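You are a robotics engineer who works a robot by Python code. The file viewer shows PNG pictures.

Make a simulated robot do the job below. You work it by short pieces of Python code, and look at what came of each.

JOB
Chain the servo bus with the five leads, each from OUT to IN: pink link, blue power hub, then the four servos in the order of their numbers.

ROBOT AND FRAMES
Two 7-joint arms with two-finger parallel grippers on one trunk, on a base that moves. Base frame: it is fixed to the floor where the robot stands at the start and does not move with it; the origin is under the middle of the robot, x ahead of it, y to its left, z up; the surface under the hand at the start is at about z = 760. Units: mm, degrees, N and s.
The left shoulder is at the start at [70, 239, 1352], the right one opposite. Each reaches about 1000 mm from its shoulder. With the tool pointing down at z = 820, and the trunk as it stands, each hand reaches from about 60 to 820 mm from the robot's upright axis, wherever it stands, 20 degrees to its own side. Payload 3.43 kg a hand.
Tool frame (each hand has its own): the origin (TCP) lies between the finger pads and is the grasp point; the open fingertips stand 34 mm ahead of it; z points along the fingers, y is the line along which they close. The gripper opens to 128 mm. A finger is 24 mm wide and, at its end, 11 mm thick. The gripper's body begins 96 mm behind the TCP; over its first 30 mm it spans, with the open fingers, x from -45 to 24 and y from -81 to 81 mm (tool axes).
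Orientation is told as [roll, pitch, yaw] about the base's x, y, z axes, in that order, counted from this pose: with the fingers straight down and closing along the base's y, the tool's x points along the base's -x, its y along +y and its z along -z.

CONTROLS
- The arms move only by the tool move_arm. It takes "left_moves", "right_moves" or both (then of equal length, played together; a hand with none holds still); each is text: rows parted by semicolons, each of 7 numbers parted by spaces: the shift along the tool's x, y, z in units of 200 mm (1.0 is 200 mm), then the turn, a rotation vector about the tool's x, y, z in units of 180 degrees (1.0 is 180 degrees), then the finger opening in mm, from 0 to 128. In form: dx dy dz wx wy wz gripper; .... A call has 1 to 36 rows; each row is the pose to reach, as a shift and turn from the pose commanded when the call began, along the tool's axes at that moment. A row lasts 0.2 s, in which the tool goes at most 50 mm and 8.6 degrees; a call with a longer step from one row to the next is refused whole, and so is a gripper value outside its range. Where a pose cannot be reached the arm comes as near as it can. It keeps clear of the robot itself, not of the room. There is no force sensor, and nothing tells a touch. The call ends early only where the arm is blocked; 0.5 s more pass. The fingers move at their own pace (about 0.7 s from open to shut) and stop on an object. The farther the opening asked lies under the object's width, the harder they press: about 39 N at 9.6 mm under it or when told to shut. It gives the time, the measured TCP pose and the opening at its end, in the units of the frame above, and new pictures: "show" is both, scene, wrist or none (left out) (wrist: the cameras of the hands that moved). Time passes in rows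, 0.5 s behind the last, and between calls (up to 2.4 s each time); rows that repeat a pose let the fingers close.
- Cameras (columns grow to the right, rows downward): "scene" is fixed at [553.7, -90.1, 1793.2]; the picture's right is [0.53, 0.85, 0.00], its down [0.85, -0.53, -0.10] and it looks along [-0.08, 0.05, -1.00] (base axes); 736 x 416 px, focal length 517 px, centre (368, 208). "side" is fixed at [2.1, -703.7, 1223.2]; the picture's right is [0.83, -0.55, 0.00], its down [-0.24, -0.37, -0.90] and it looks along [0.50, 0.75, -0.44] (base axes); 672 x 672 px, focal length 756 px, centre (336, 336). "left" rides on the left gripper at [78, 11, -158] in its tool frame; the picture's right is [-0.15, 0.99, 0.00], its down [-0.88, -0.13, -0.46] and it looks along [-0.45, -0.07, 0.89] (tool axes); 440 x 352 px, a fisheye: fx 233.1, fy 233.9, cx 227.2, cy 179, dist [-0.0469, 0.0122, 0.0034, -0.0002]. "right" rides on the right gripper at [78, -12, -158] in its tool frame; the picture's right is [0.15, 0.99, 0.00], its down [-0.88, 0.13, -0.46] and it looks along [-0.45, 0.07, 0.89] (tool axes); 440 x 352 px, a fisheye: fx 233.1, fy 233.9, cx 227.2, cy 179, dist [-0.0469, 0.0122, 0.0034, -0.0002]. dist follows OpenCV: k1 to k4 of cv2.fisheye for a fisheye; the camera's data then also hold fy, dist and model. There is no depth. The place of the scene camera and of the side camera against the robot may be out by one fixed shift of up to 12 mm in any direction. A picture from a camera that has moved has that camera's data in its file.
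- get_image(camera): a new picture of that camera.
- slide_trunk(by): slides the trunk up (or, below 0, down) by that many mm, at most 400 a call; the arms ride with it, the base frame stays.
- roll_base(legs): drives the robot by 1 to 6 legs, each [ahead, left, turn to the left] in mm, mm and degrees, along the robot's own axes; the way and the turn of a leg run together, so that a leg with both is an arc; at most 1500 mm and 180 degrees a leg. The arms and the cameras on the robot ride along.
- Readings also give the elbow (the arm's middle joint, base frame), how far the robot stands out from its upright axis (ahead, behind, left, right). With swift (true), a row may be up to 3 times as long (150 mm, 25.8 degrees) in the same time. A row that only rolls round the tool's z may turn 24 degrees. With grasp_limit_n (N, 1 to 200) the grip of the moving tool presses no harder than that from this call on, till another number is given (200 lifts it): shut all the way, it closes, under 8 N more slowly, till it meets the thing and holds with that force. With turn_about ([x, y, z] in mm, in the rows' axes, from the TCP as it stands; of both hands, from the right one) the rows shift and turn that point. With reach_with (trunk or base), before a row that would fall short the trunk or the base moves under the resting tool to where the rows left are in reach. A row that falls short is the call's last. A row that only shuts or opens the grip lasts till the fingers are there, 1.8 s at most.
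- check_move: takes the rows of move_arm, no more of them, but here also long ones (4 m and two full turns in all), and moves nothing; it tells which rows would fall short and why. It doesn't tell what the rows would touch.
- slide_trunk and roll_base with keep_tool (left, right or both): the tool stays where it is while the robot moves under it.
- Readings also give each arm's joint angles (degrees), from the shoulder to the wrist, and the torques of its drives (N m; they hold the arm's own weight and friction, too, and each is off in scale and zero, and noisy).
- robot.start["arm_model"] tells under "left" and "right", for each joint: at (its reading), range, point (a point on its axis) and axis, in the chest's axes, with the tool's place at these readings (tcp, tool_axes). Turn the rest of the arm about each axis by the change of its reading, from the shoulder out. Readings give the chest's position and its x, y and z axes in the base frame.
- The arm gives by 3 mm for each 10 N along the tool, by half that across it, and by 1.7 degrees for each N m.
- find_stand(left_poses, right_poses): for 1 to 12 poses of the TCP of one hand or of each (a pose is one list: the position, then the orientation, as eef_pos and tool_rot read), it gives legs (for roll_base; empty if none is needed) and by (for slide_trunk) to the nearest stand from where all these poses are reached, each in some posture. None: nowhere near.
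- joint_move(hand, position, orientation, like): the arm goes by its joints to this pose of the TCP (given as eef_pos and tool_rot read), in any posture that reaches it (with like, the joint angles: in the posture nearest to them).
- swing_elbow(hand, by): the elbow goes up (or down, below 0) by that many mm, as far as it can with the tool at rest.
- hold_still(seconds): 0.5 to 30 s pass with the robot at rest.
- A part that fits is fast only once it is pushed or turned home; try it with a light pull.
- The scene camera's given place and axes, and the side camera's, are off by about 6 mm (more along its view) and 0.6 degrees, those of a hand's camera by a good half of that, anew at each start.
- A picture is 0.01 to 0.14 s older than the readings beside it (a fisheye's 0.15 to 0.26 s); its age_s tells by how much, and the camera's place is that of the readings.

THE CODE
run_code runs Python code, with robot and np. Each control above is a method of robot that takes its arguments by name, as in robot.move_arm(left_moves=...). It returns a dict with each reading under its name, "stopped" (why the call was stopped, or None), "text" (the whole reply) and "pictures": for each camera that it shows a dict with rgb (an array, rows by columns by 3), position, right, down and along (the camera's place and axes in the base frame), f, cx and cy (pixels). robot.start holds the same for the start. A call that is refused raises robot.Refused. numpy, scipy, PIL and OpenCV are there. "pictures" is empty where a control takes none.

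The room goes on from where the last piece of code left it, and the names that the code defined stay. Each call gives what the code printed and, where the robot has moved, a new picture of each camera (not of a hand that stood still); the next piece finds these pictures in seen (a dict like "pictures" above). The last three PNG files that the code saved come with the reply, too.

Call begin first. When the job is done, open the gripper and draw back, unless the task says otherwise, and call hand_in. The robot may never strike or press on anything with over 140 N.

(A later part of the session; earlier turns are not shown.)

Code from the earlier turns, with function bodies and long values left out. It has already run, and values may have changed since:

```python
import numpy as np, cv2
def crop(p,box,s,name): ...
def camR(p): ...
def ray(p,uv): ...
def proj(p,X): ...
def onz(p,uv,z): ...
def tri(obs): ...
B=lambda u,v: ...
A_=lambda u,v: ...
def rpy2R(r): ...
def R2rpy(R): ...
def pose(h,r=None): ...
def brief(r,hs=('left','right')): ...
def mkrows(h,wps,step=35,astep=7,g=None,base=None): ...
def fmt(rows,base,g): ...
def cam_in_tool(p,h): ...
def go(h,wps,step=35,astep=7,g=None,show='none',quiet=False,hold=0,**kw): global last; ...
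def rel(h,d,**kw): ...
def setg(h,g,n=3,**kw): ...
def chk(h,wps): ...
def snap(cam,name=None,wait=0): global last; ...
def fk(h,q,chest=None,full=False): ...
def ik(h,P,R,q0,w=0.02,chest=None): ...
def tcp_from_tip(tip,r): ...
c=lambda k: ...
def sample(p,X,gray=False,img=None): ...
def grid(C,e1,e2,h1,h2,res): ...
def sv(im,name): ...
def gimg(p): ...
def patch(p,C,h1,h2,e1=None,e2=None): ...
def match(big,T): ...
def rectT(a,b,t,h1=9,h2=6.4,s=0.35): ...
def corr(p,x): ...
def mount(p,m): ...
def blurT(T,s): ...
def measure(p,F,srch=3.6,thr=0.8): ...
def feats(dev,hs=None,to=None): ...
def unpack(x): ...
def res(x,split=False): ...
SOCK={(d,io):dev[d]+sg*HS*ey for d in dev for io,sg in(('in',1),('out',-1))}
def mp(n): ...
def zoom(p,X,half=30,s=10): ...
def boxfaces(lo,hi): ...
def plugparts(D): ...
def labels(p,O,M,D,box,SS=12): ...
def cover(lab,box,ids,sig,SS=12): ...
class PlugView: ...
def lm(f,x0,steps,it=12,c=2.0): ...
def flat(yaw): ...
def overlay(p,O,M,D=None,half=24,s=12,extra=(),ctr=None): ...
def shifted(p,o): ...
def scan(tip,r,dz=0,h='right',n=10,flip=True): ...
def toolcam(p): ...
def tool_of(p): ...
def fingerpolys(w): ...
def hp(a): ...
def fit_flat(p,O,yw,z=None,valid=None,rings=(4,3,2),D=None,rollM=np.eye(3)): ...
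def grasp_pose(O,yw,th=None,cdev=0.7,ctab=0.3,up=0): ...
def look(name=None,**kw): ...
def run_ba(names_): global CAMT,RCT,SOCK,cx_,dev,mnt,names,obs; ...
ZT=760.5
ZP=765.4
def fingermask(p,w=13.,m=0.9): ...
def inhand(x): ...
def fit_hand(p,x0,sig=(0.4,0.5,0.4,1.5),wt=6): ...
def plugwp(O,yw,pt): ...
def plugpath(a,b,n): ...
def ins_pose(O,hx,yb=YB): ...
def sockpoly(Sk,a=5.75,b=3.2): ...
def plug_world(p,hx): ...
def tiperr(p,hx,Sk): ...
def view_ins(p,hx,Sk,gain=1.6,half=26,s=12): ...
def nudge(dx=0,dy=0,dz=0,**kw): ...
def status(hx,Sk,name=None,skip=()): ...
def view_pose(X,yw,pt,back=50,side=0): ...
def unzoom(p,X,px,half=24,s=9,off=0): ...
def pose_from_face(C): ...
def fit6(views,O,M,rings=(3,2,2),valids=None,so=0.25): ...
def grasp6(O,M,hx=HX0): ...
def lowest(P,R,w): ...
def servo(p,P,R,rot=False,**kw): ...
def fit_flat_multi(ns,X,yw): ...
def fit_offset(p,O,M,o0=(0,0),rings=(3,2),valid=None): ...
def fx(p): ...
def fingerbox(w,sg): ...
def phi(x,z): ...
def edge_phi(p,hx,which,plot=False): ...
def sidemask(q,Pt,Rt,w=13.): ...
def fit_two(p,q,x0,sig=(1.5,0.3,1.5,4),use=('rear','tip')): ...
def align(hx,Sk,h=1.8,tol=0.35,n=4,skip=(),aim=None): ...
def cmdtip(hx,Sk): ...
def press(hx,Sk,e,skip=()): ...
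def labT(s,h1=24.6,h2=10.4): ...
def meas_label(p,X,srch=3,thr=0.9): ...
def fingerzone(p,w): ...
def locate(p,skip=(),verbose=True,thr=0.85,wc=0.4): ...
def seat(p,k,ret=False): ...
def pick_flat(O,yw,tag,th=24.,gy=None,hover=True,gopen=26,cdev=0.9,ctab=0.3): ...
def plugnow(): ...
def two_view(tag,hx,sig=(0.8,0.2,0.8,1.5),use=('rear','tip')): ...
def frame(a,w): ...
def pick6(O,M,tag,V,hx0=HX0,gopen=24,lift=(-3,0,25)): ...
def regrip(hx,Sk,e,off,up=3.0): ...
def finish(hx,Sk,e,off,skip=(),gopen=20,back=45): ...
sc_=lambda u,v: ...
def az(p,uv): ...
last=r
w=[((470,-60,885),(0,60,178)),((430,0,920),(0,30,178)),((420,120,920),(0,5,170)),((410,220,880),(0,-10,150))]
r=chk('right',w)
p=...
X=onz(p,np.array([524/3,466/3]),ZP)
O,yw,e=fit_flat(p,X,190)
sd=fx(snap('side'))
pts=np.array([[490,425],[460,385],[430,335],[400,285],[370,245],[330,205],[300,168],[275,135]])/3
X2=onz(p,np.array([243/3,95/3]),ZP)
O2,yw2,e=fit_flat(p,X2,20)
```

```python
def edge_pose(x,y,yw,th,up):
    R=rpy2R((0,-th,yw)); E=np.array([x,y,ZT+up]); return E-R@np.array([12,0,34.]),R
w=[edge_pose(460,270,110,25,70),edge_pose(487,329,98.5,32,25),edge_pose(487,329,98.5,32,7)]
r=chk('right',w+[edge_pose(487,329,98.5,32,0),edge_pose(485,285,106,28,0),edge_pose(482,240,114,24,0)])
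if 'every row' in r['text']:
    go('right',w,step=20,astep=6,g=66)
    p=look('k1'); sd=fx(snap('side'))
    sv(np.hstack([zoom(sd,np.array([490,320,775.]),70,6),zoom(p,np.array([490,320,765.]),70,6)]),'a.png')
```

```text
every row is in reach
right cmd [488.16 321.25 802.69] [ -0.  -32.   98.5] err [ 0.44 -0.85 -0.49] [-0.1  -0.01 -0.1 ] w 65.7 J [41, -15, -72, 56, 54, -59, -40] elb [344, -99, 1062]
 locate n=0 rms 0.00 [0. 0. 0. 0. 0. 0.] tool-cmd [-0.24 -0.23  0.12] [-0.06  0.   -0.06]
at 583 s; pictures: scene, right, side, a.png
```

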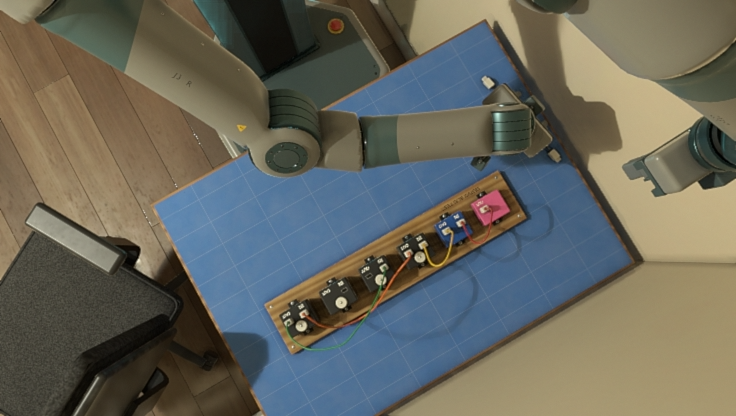

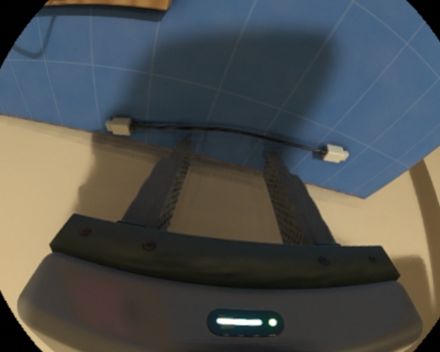

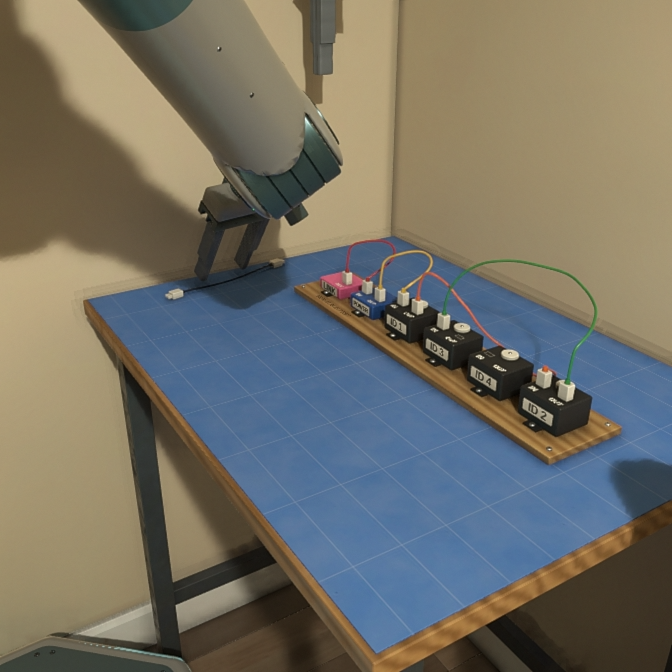

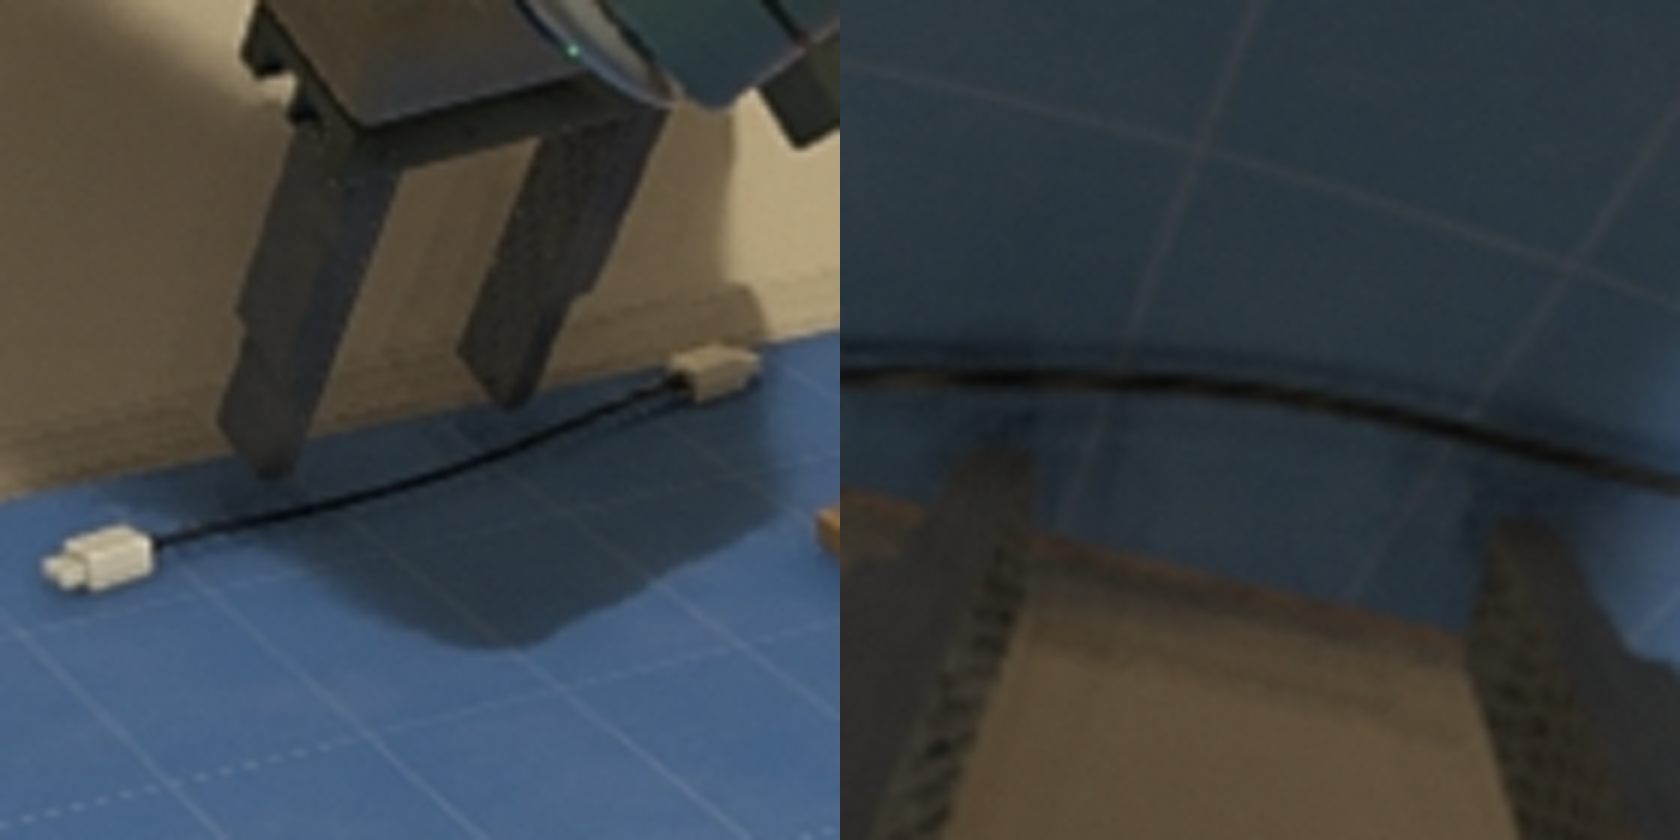

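```python
go('right',[edge_pose(487,329,98.5,32,0.0)],step=3,hold=1)
print(last['right_joint torques'])
go('right',[edge_pose(486,305,101,30,0.0),edge_pose(485,285,105,28,0.0)],step=5,astep=1)
p=look('k2'); sd=fx(snap('side'))
sv(np.hstack([zoom(sd,np.array([490,280,775.]),70,6),zoom(p,np.array([490,280,765.]),70,6)]),'a.png')
```

```text
right cmd [488.16 321.25 795.69] [ -0.  -32.   98.5] err [-0.46 -0.85  0.51] [-0.1  -0.01 -0.1 ] w 65.3 J [42, -15, -75, 54, 57, -56, -40] elb [352, -96, 1068]
[19.79, -11.28, 5.34, 5.38, 0.38, 0.27, 0.16]
right cmd [486.39 279.82 796.15] [ -0. -28. 105.] err [-0.89  0.78 -1.05] [0.19 0.05 0.  ] w 65.8 J [44, -11, -77, 59, 60, -61, -43] elb [366, -126, 1072]
 locate n=0 rms 0.00 [0. 0. 0. 0. 0. 0.] tool-cmd [-0.64  0.47 -0.47] [0.04 0.03 0.  ]
at 587 s; pictures: scene, right, side, a.png
```

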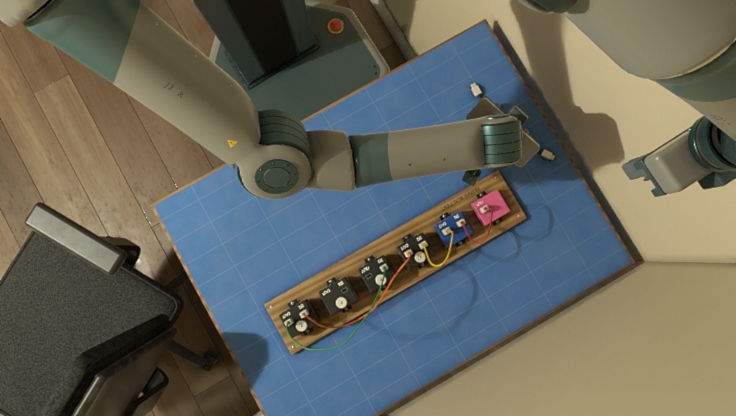

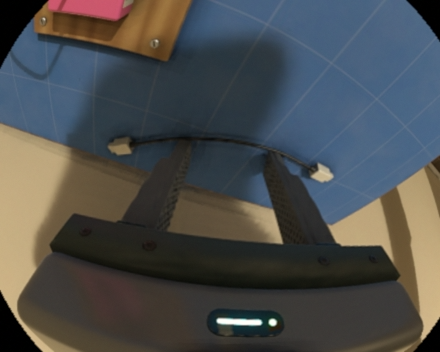

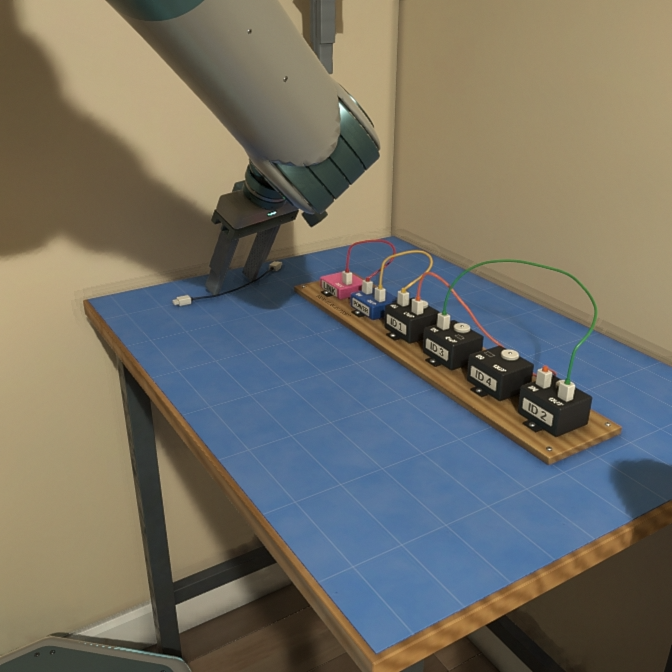

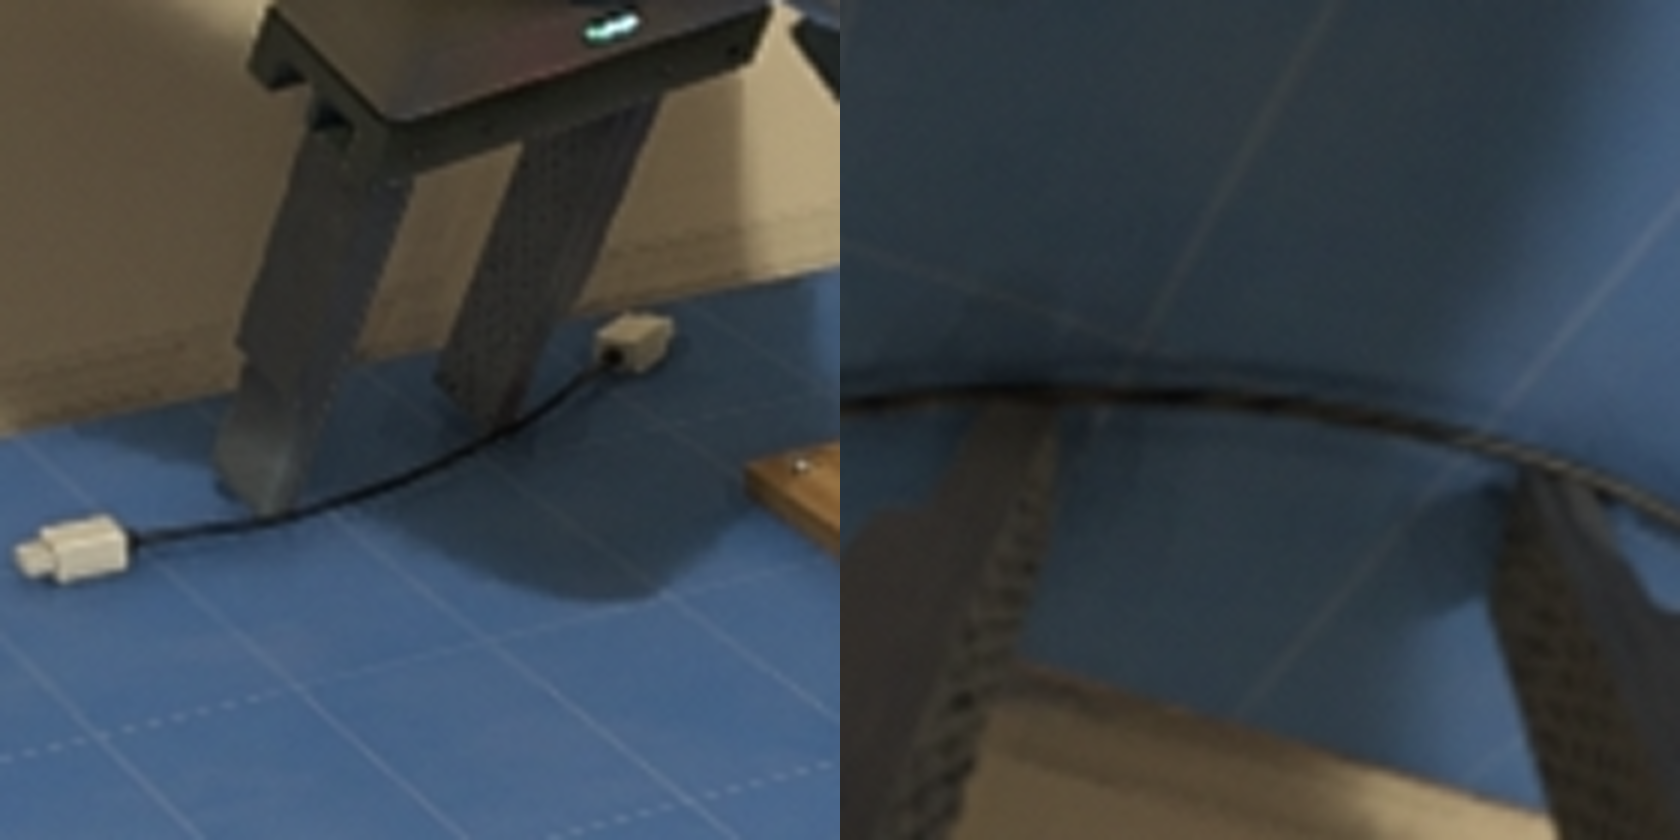

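```python
go('right',[edge_pose(476,235,108,25,0.3),edge_pose(462,178,108,24,0.3)],step=8,astep=1.5)
go('right',[edge_pose(461,182,108,24,3),edge_pose(440,185,115,24,60)],step=12)
p=look('k3'); sd=fx(snap('side'))
sv(np.hstack([zoom(sd,np.array([470,190,775.]),70,6),zoom(p,np.array([470,190,765.]),70,6)]),'a.png')
```

```text
right cmd [462.89 175.27 796.74] [ -0. -24. 108.] err [-0.49 -0.27 -0.24] [ 0.06 -0.17 -0.08] w 65.8 J [43, 3, -79, 80, 57, -68, -38] elb [370, -233, 1053]
right cmd [441.21 182.4  856.44] [  0. -24. 115.] err [-0.71 -1.1  -1.64] [-0.05 -0.13 -0.04] w 65.6 J [47, 3, -79, 88, 60, -75, -38] elb [387, -231, 1073]
 locate n=1 rms 0.02 [-1.3   0.83 -0.04  0.04  0.04  0.04] tool-cmd [-1.95  0.82 -0.72] [0.01 0.02 0.07]
at 593 s; pictures: scene, right, side, a.png
```

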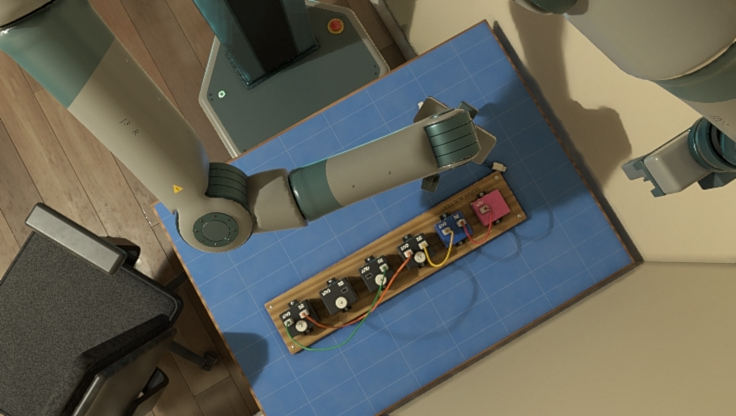

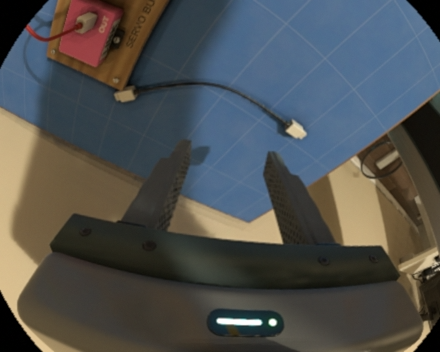

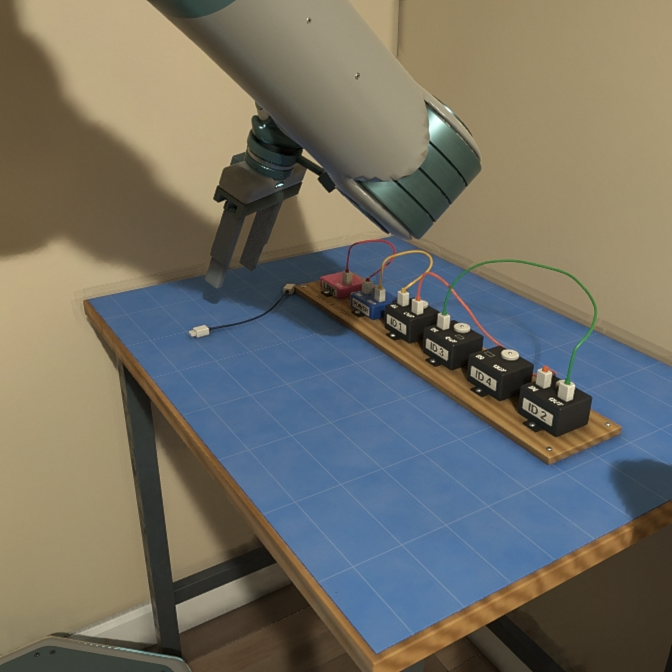

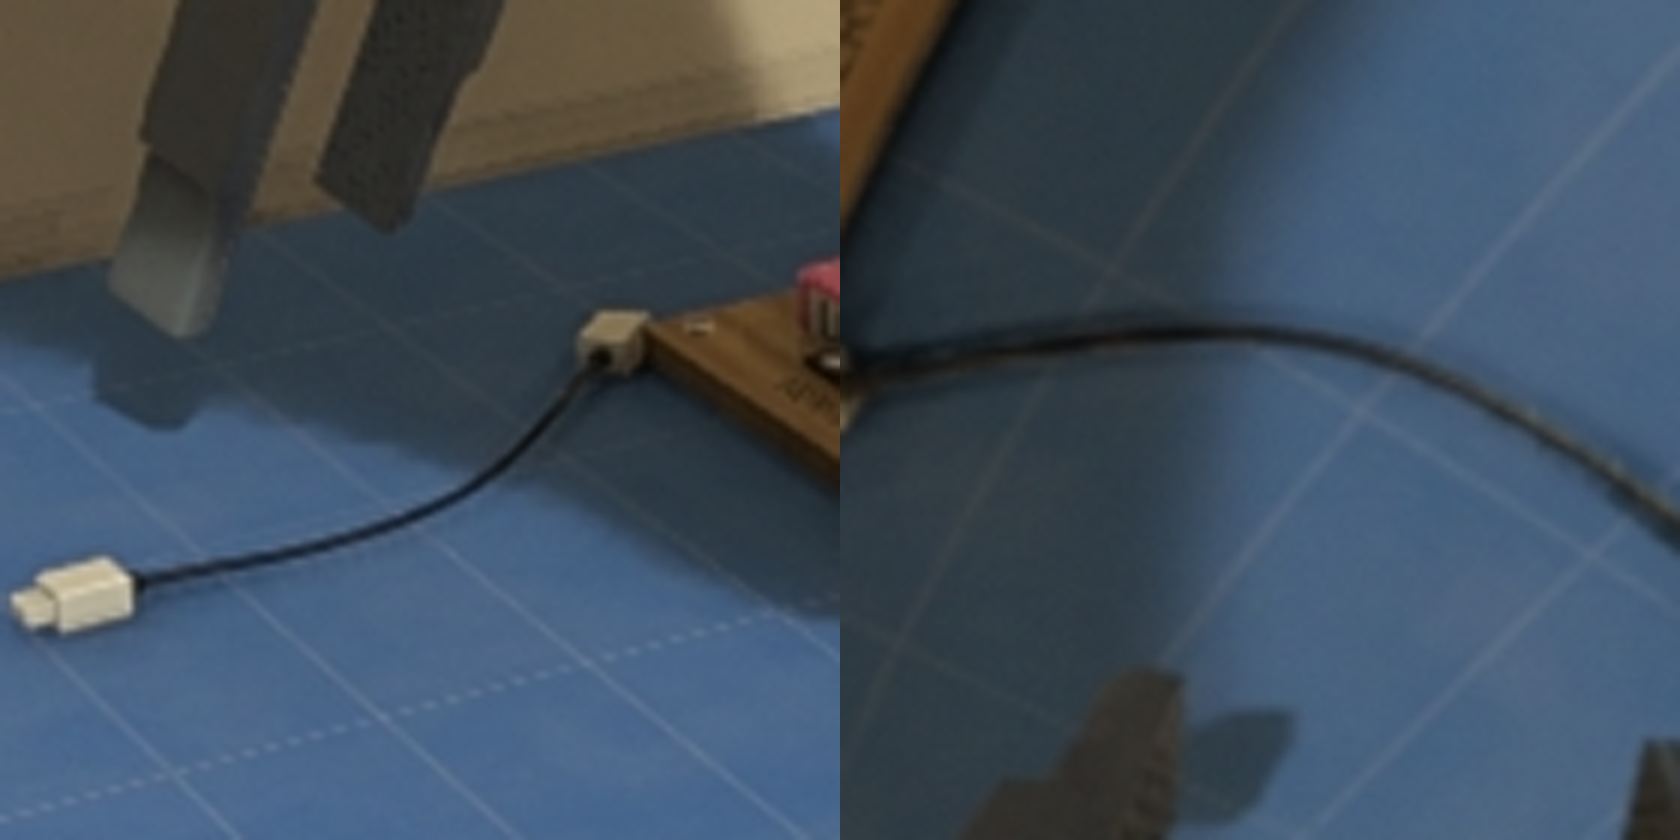

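```python
X=onz(p,np.array([301,133.]),ZP); print(X)
O,yw,e=fit_flat(p,X,183); print(O,yw,e)
X2=onz(p,np.array([118,96.]),ZP); O2,yw2,e=fit_flat(p,X2,38); print(O2,yw2,e)
sv(np.hstack([overlay(p,O,flat(yw),half=24),overlay(p,O2,flat(yw2),half=24)]),'a.png')
print(scan(O,(0,-24,yw)))
w=[grasp_pose(O+[20,-10,0],150,24,up=55),grasp_pose(O,yw,24,up=35),grasp_pose(O,yw,24)]
r=chk('right',w)
```

```text
[357.62 164.8  765.4 ]
[360.31 165.34 765.4 ] 179.12566846830927 0.8481250182921977
[552.78 232.17 765.4 ] 39.45309532099983 0.5419146247350016
m 16 [50, -7, -90, 71, 75, -86, -101] elb [393, -159, 1080]
every row is in reach
at 593 s; pictures: scene, side, a.png
```

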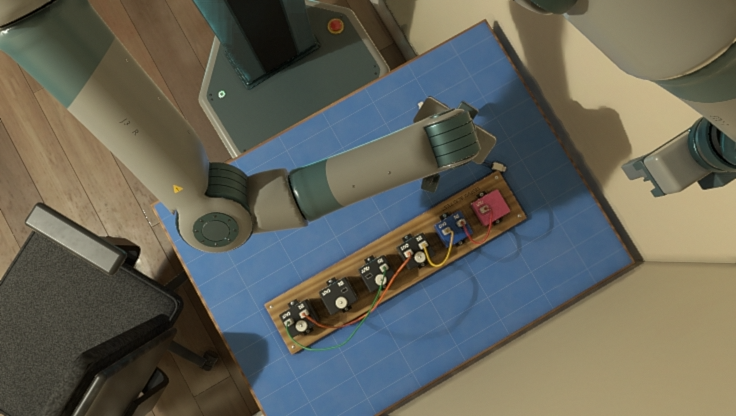

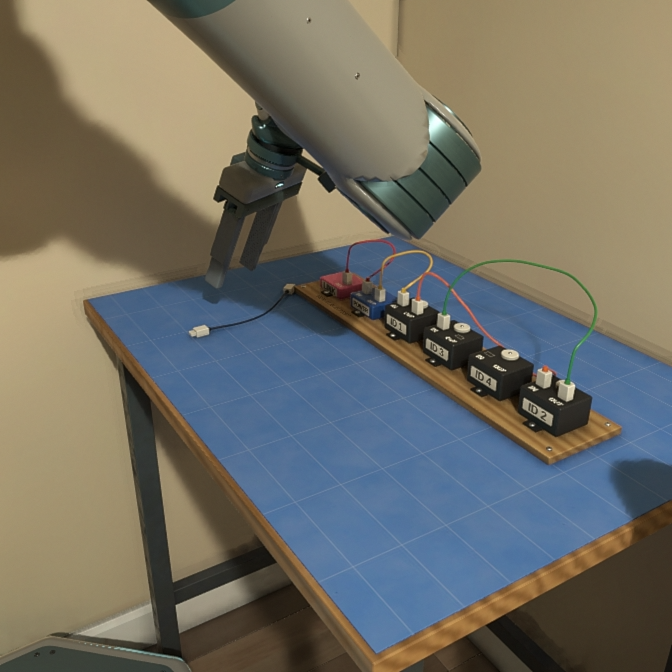

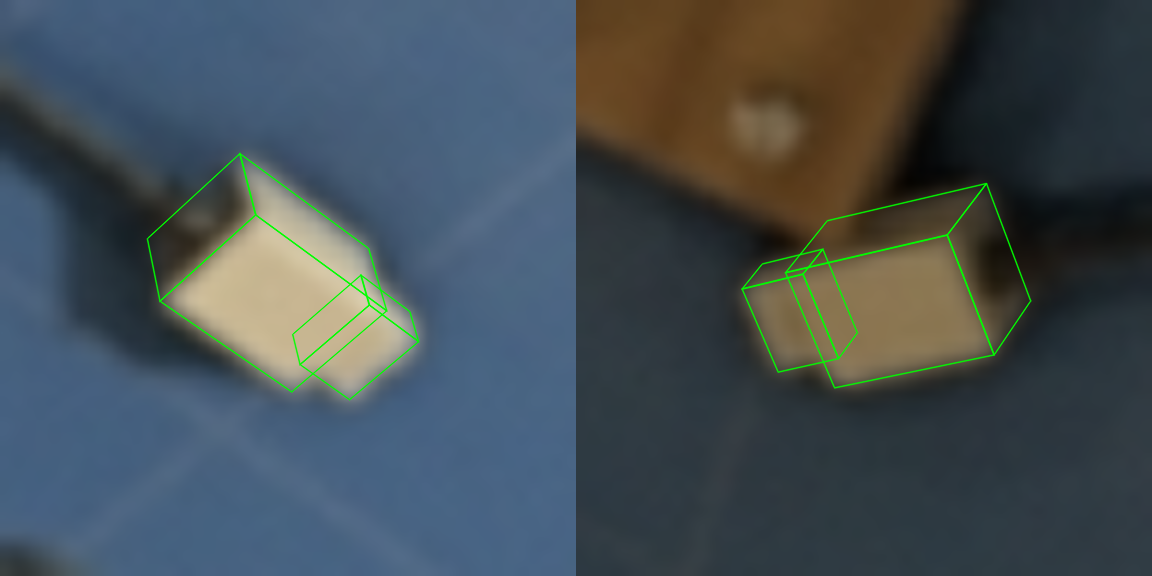

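```python
go('right',w[:1],step=25,g=32)
hx=pick_flat(O,yw,'k4'); print(hx)
```

```text
right cmd [402.39 142.6  851.74] [  0. -24. 150.] err [-1.19  0.2  -1.74] [ 0.06 -0.26  0.12] w 31.5 J [51, 4, -85, 87, 73, -80, -70] elb [408, -234, 1096]
right cmd [385.8  164.95 831.74] [  0.   -24.   179.13] err [-0.3   0.55 -0.84] [-0.18  0.1   0.26] w 31.5 J [53, -6, -91, 74, 77, -86, -99] elb [408, -163, 1110]
 locate n=0 rms 0.00 [0. 0. 0. 0. 0. 0.] tool-cmd [-0.45  0.16 -0.85] [-0.1  -0.03  0.08]
plug [361.48 165.1  765.4 ] 178.55334959495534 0.827741221816446
right cmd [387.61 164.29 801.59] [  0.   -24.   178.55] err [-0.21  0.81 -2.89] [-0.18  0.    0.13] w 25.7 J [51, -7, -92, 69, 76, -84, -102] elb [399, -156, 1099]
 locate n=0 rms 0.00 [0. 0. 0. 0. 0. 0.] tool-cmd [-0.16  0.41 -2.01] [-0.07 -0.02  0.15]
plug [361.99 164.38 765.4 ] 179.4730479489075 3.06856300719697
right cmd [387.84 163.74 798.75] [  0.   -24.   179.47] err [ 0.46  0.56 -2.45] [-0.18  0.2  -0.29] w 22.0 J [51, -7, -92, 68, 76, -84, -103] elb [397, -154, 1096]
 locate n=0 rms 0.00 [0. 0. 0. 0. 0. 0.] tool-cmd [-0.49  0.58 -1.47] [-0.12  0.06 -0.16]
plug [361.56 164.29 765.4 ] 180.6335201592515 3.005039357972217 target-tool [-0.1   0.26 -0.54]
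right cmd [387.74 164.   798.21] [   0.    -24.   -179.37] err [ 1.06  0.   -1.81] [-0.   -0.    0.07] w 12.0 J [51, -7, -92, 68, 76, -84, -104] elb [398, -152, 1098]
 locate n=0 rms 0.00 [0. 0. 0. 0. 0. 0.] tool-cmd [-0.07 -0.07 -0.81] [0.01 0.01 0.05]
hand prior [-10.82  -0.05  39.85  24.01]
 locate n=0 rms 0.00 [0. 0. 0. 0. 0. 0.] tool-cmd [-0.58  0.49 -1.4 ] [0.02 0.01 0.01]
fit_two [-10.87  -0.05  39.79  23.71   0.     0.  ] edges {'rear': array([-19.41, -19.41,  31.12]), 'tip': array([-25.43, -25.34,  83.03])} [-0.5   0.61 -0.09  0.   -0.15 -0.43  0.    0.  ]
[-10.87  -0.05  39.79  23.71]
at 605 s; pictures: scene, right, side, a.png
```

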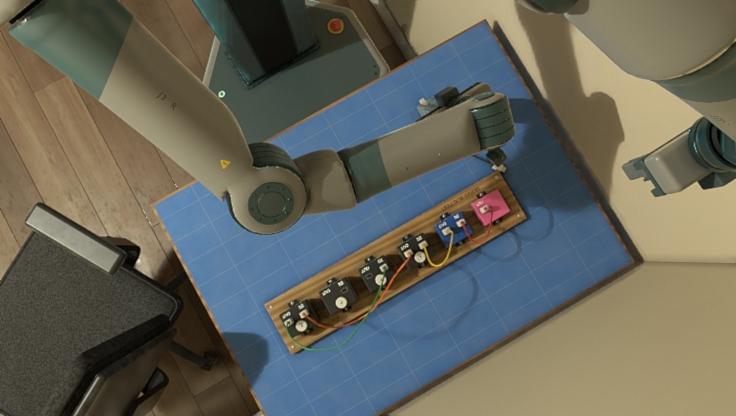

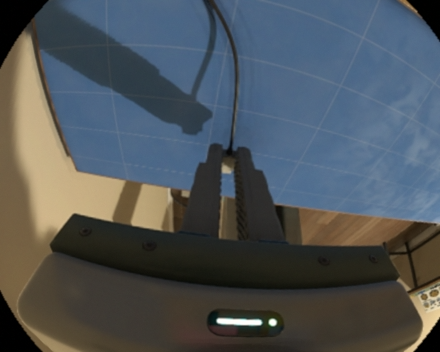

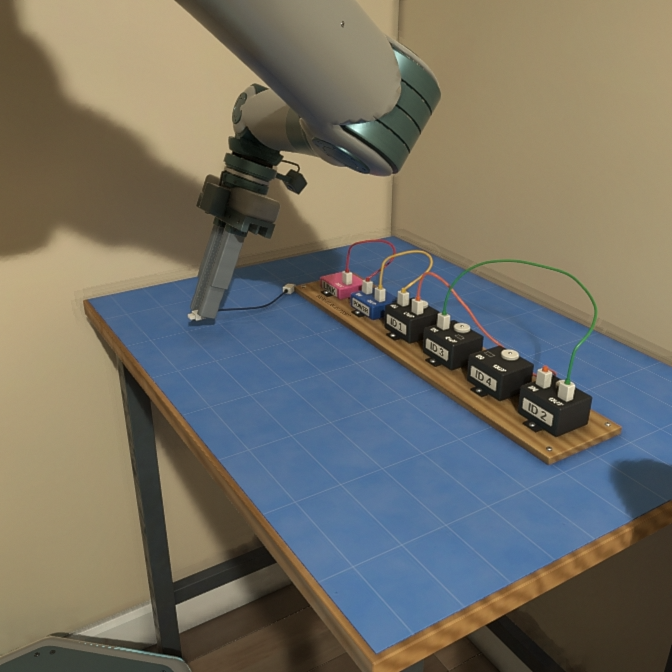

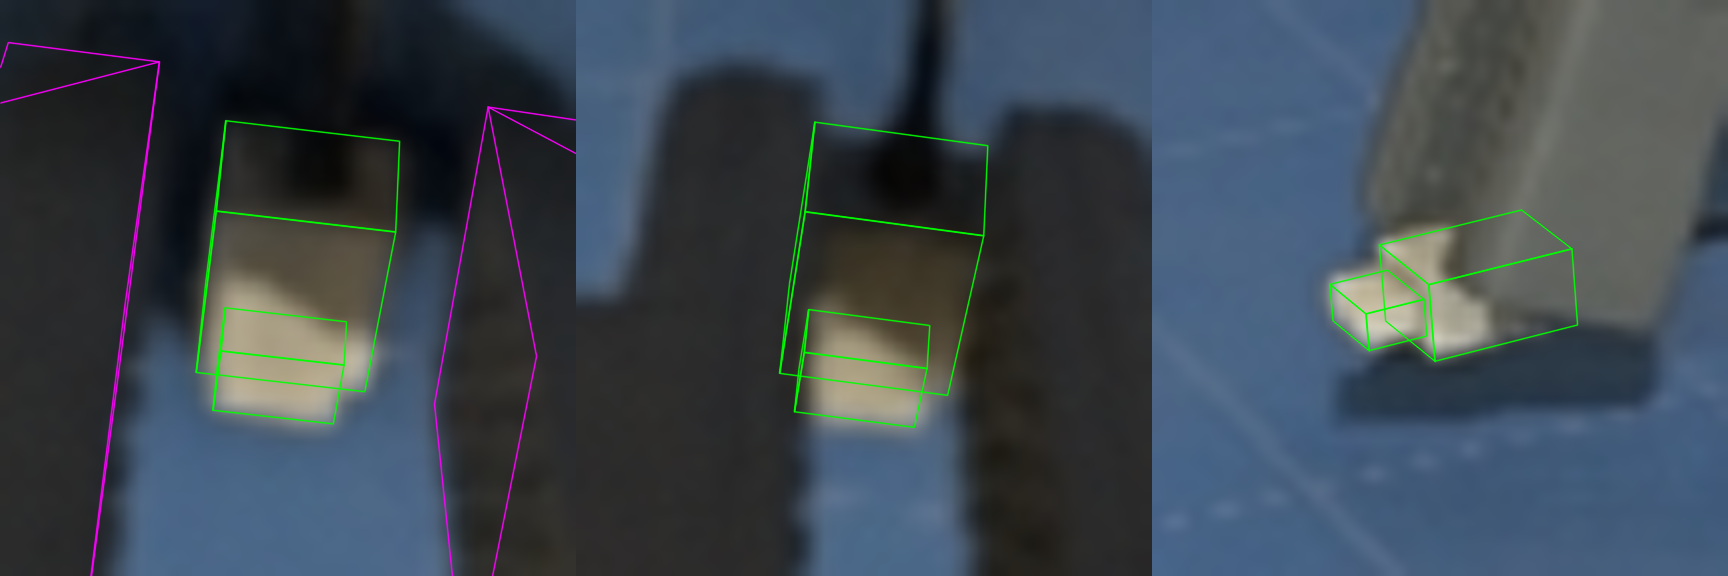

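```python
a=plugnow()
w=plugpath(a,(350,60,795,190,-15),2)+plugpath((350,60,795,190,-15),(400,-110,805,190,0),3)+plugpath((400,-110,805,190,0),(450,-125,815,178,10),2)
r=chk('right',w)
if 'every row' in r['text']:
    go('right',w,step=15,astep=6)
    h=two_view('k5',hx,sig=(0.7,0.2,0.7,1.2)); print(h,hx)
```

```text
every row is in reach
right cmd [ 453.8  -125.18  856.08] [  0.  10. 178.] err [-1.4   0.38 -0.08] [-0.11 -0.2  -0.22] w 12.0 J [57, 34, -98, 120, 42, -82, -86] elb [381, -454, 1156]
 locate n=9 rms 0.04 [-0.93  0.43 -0.16  0.01  0.04 -0.02] tool-cmd [-2.42  0.95 -0.24] [-0.01 -0.1  -0.1 ]
fit_two [-10.94   0.01  39.22  24.19   0.07  -0.09] edges {'rear': array([-19.58, -19.51,  55.62]), 'tip': array([-25.43, -25.41,  77.04])} [ 1.16 -0.68 -0.09  0.29 -0.82  0.4   0.37 -0.46]
[-10.94   0.01  39.22  24.19] [-10.87  -0.05  39.79  23.71]
at 611 s; pictures: scene, right, side, a.png
```

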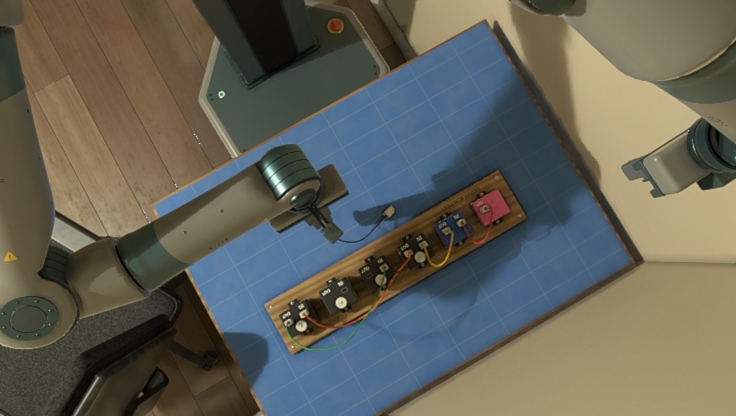

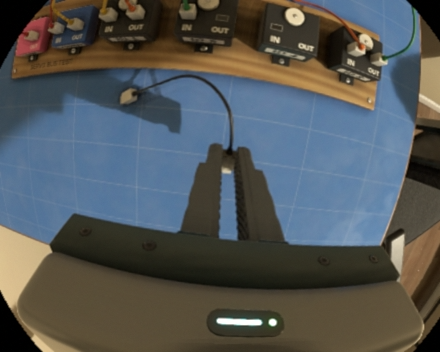

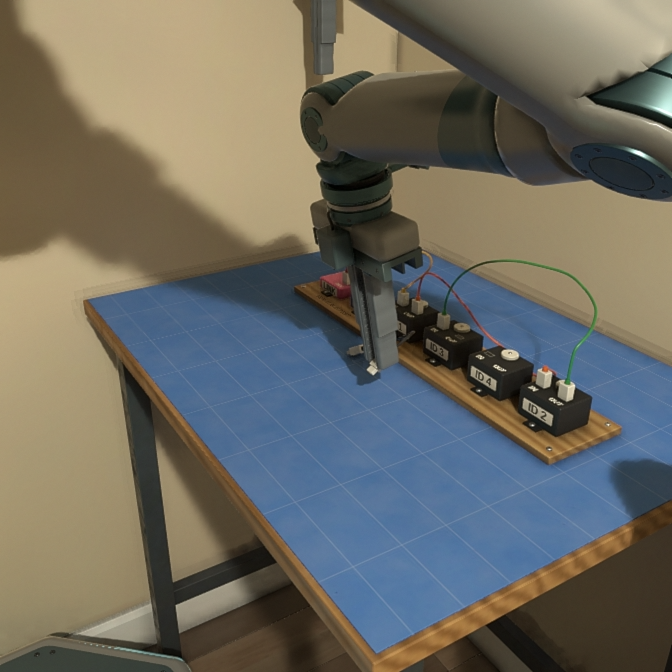

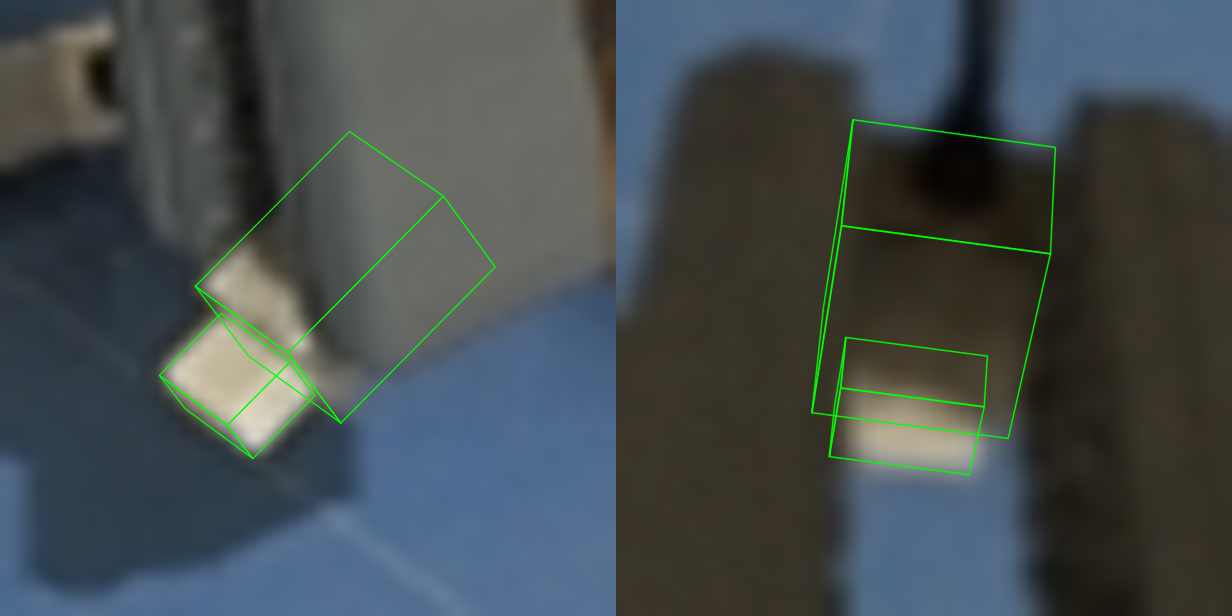

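```python
hx=np.array([-10.93,-0.03,39.3,24.0])
Sk=SOCK[('3','out')]
a=plugnow()
w=plugpath(a,(500,-112,825,177.9,50),3)+plugpath((500,-112,825,177.9,50),(560,-107,835,177.9,90-hx[3]),3)+[ins_pose(Sk+[0,0,21],hx)]
r=chk('right',w)
if 'every row' in r['text']:
    go('right',w,step=12,astep=5)
    p,e=align(hx,Sk)
    sv(view_ins(p,hx,Sk),'a.png')
```

```text
every row is in reach
right cmd [ 560.27 -104.22  853.75] [  0.   66.  177.9] err [-0.17  1.02  0.15] [ 0.2  -0.11 -0.14] w 12.0 J [49, 26, -111, 107, -25, -90, -67] elb [359, -401, 1093]
tip [-0.51  1.2  13.54] cmdtip [ 0.  0. 14.] n 8 drot [ 0.28 -0.08 -0.06] tq [18.2, 1.64, 7.47, 3.95, -1.1, -0.52, 0.13] w 12.0
tip [-0.13 -0.11  2.07] cmdtip [ 1.11 -0.9   2.26] n 7 drot [ 0.26 -0.11 -0.05] tq [18.05, 0.56, 7.18, 3.92, -1.03, -0.5, 0.11] w 12.0
tip [0.56 0.77 1.96] cmdtip [ 1.69 -0.56  1.99] n 7 drot [ 0.23 -0.13 -0.1 ] tq [18.71, 0.6, 6.92, 3.95, -1.08, -0.59, 0.18] w 12.0
tip [0.16 0.15 0.92] cmdtip [ 1.71 -0.94  1.82] n 7 drot [ 0.2  -0.07 -0.12] tq [17.89, 0.89, 7.16, 4.03, -1.06, -0.57, 0.11] w 12.0
at 619 s; pictures: scene, right, side, a.png
```

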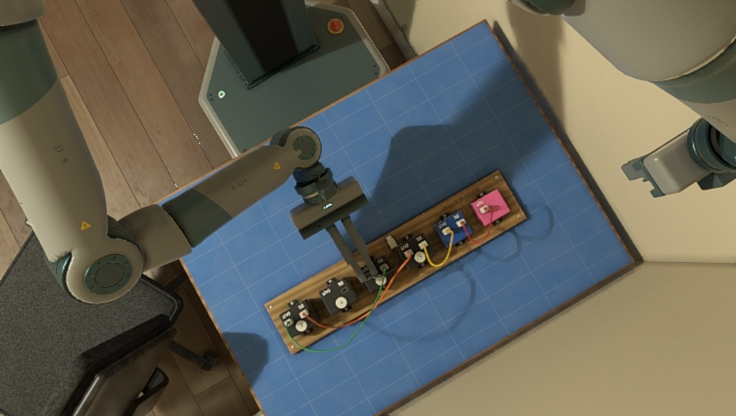

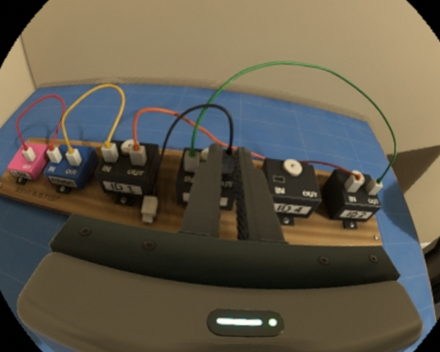

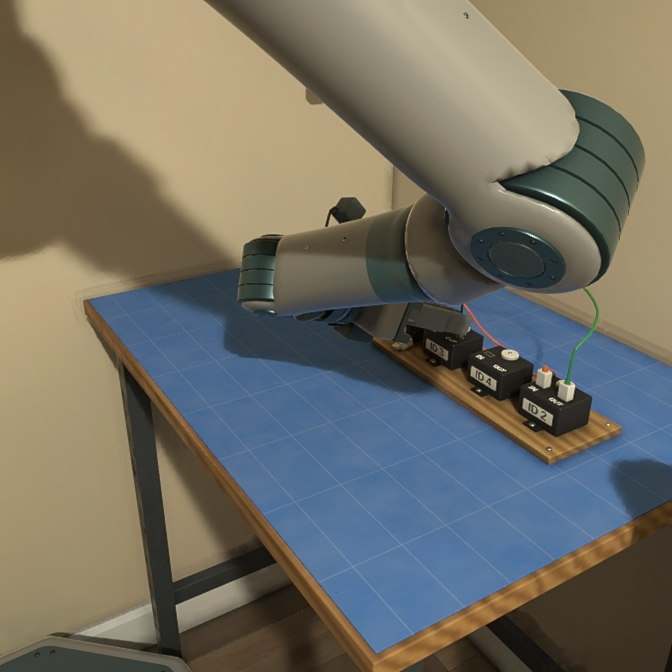

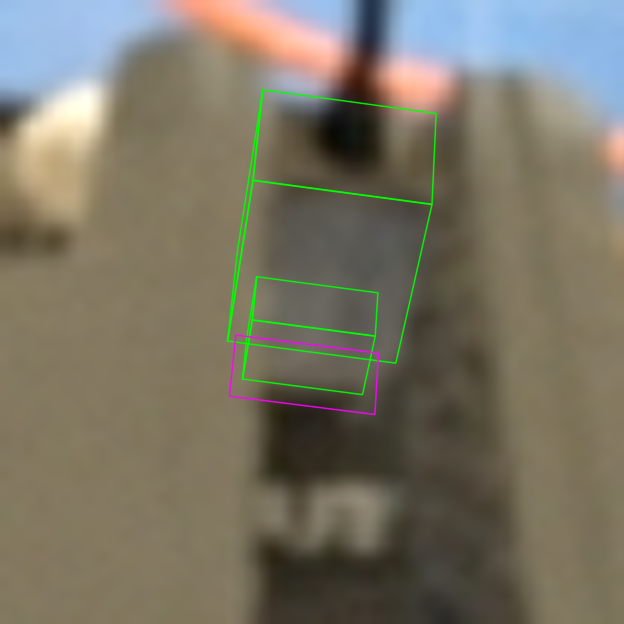

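```python
nudge(dx=0.15,dy=0.1); p,e=status(hx,Sk)
ok,p,e,off=press(hx,Sk,e); print(ok,e,off)
sv(view_ins(p,hx,Sk),'a.png')
```

```text
tip [0.17 0.13 0.93] cmdtip [ 1.86 -0.84  1.82] n 7 drot [ 0.2  -0.07 -0.12] tq [18.5, 0.81, 7.21, 3.82, -1.02, -0.5, 0.12] w 12.0
tip [ 1.02 -0.23 -0.17] cmdtip [ 1.86 -0.84  0.22] n 7 drot [ 0.22 -0.2  -0.1 ] tq [17.67, 0.64, 6.94, 3.72, -0.97, -0.42, 0.13] w 12.0
tip [ 1.09  0.21 -1.59] cmdtip [ 1.86 -0.84 -1.38] n 7 drot [ 0.2  -0.23 -0.12] tq [17.5, 0.99, 6.39, 3.88, -0.57, -0.25, 0.12] w 12.0
tip [ 1.07  0.21 -2.49] cmdtip [ 1.86 -0.84 -2.98] n 7 drot [ 0.24 -0.38 -0.13] tq [15.61, 0.85, 5.53, 3.62, -0.04, 0.05, 0.17] w 12.0
tip [ 1.06  0.11 -3.33] cmdtip [ 1.86 -0.84 -4.58] n 7 drot [ 0.04 -0.35  0.02] tq [16.5, 1.32, 5.89, 2.79, 0.1, -0.02, 0.14] w 12.0
tip [ 1.09  0.31 -4.26] cmdtip [ 1.86 -0.84 -6.18] n 6 drot [-0.03 -0.71 -0.1 ] tq [14.19, 0.91, 4.86, 2.64, 0.69, 0.41, 0.17] w 12.0
tip [ 1.09  0.47 -6.27] cmdtip [ 1.86 -0.84 -7.78] n 6 drot [-0.05 -0.47 -0.11] tq [15.87, 1.75, 5.28, 2.61, 0.41, 0.15, 0.13] w 12.0
tip [ 0.98  0.36 -7.91] cmdtip [ 1.86 -0.84 -9.38] n 6 drot [ 0.05 -0.61 -0.04] tq [15.02, 1.66, 5.45, 2.17, 0.52, 0.07, 0.18] w 12.0
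tip [ 1.03  0.44 -8.01] cmdtip [  1.86  -0.84 -10.98] n 6 drot [ 0.02 -0.81 -0.09] tq [13.65, 1.99, 4.49, 1.71, 1.08, 0.43, 0.18] w 12.0
tip [ 1.02  0.46 -8.15] cmdtip [  1.86  -0.84 -12.58] n 6 drot [ 0.   -1.08 -0.17] tq [12.19, 1.81, 3.52, 1.42, 1.87, 1.01, 0.13] w 12.0
tip [ 1.12  0.44 -8.22] cmdtip [  1.86  -0.84 -14.18] n 6 drot [ 0.   -1.3  -0.18] tq [11.01, 1.54, 2.82, 0.87, 2.25, 1.35, 0.14] w 12.0
depth -8.216925091077542 load 6.850917723511202
True [ 1.12  0.44 -8.22] 0.8920469129950561
at 630 s; pictures: scene, right, side, a.png
```

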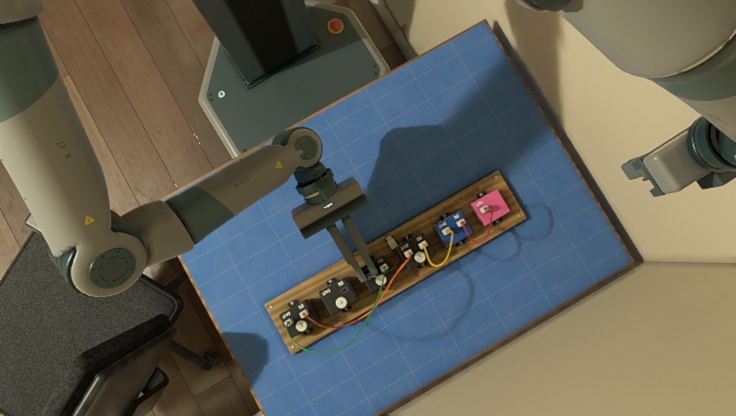

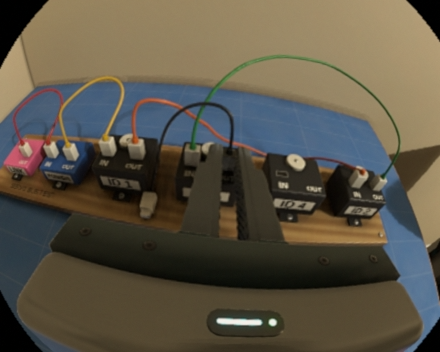

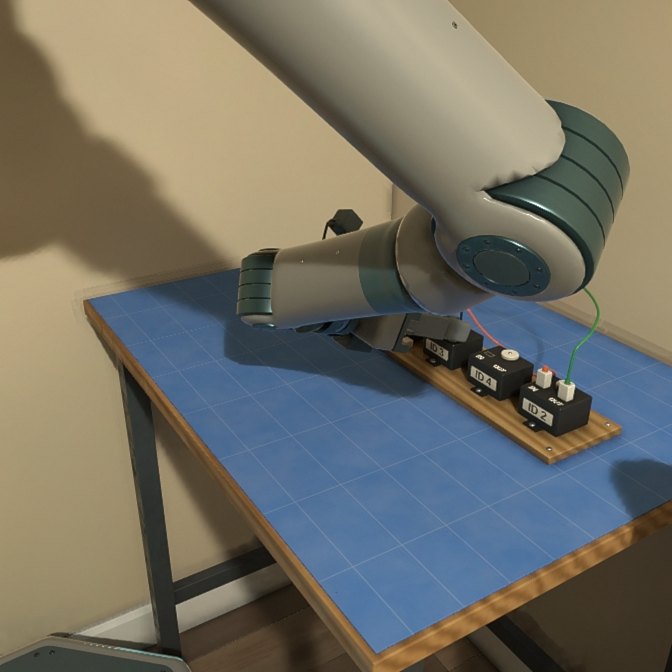

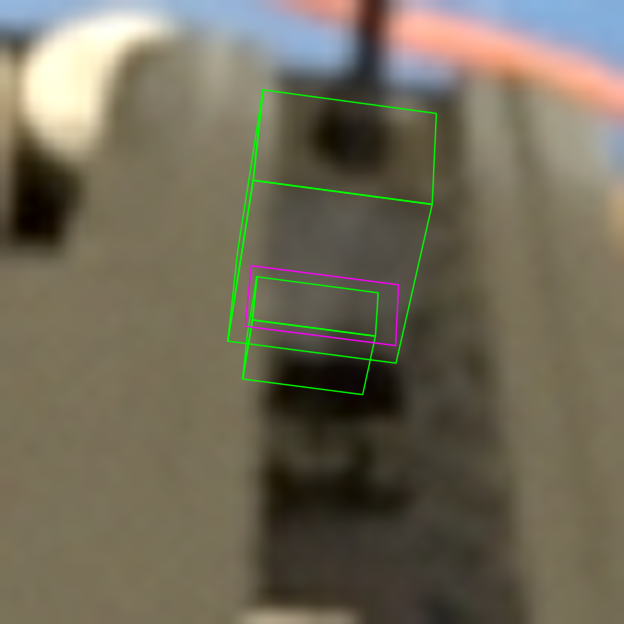

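```python
p=finish(hx,Sk,e,off)
for k in [('3','out'),('3','in'),('1','out')]: print(k,seat(p,k))
sv(np.clip(zoom(p,Sk+[-15,30,0],60,9)*1.4,0,255),'a.png')
```

```text
tip [ 0.96  0.36 -8.06] cmdtip [ 1.86 -0.84 -5.62] n 7 drot [0.01 0.13 0.04] tq [21.5, 2.73, 8.6, 3.46, -1.75, -1.17, 0.08] w 11.6
pull moved it by 0.16
tip [ 1.14  0.45 -8.15] cmdtip [  1.86  -0.84 -14.82] n 7 drot [-0.05 -1.49 -0.24] tq [11.96, 1.78, 3.6, 0.9, 1.92, 1.31, 0.12] w 11.9
right cmd [ 521.02 -103.62  853.93] [  0.   66.  177.9] err [-1.12  0.42 -3.03] [-0.04  0.   -0.19] w 19.5 J [47, 26, -114, 110, -27, -96, -67] elb [349, -400, 1084]
 locate n=5 rms 0.09 [-0.05  0.24 -0.96  0.04  0.04  0.07] tool-cmd [-0.89  1.   -2.89] [ 0.03 -0.   -0.01]
('3', 'out') [-0.05 -0.4 ]
('3', 'in') [ 0.14 -0.11]
('1', 'out') [0.14 0.04]
at 638 s; pictures: scene, right, side, a.png
```

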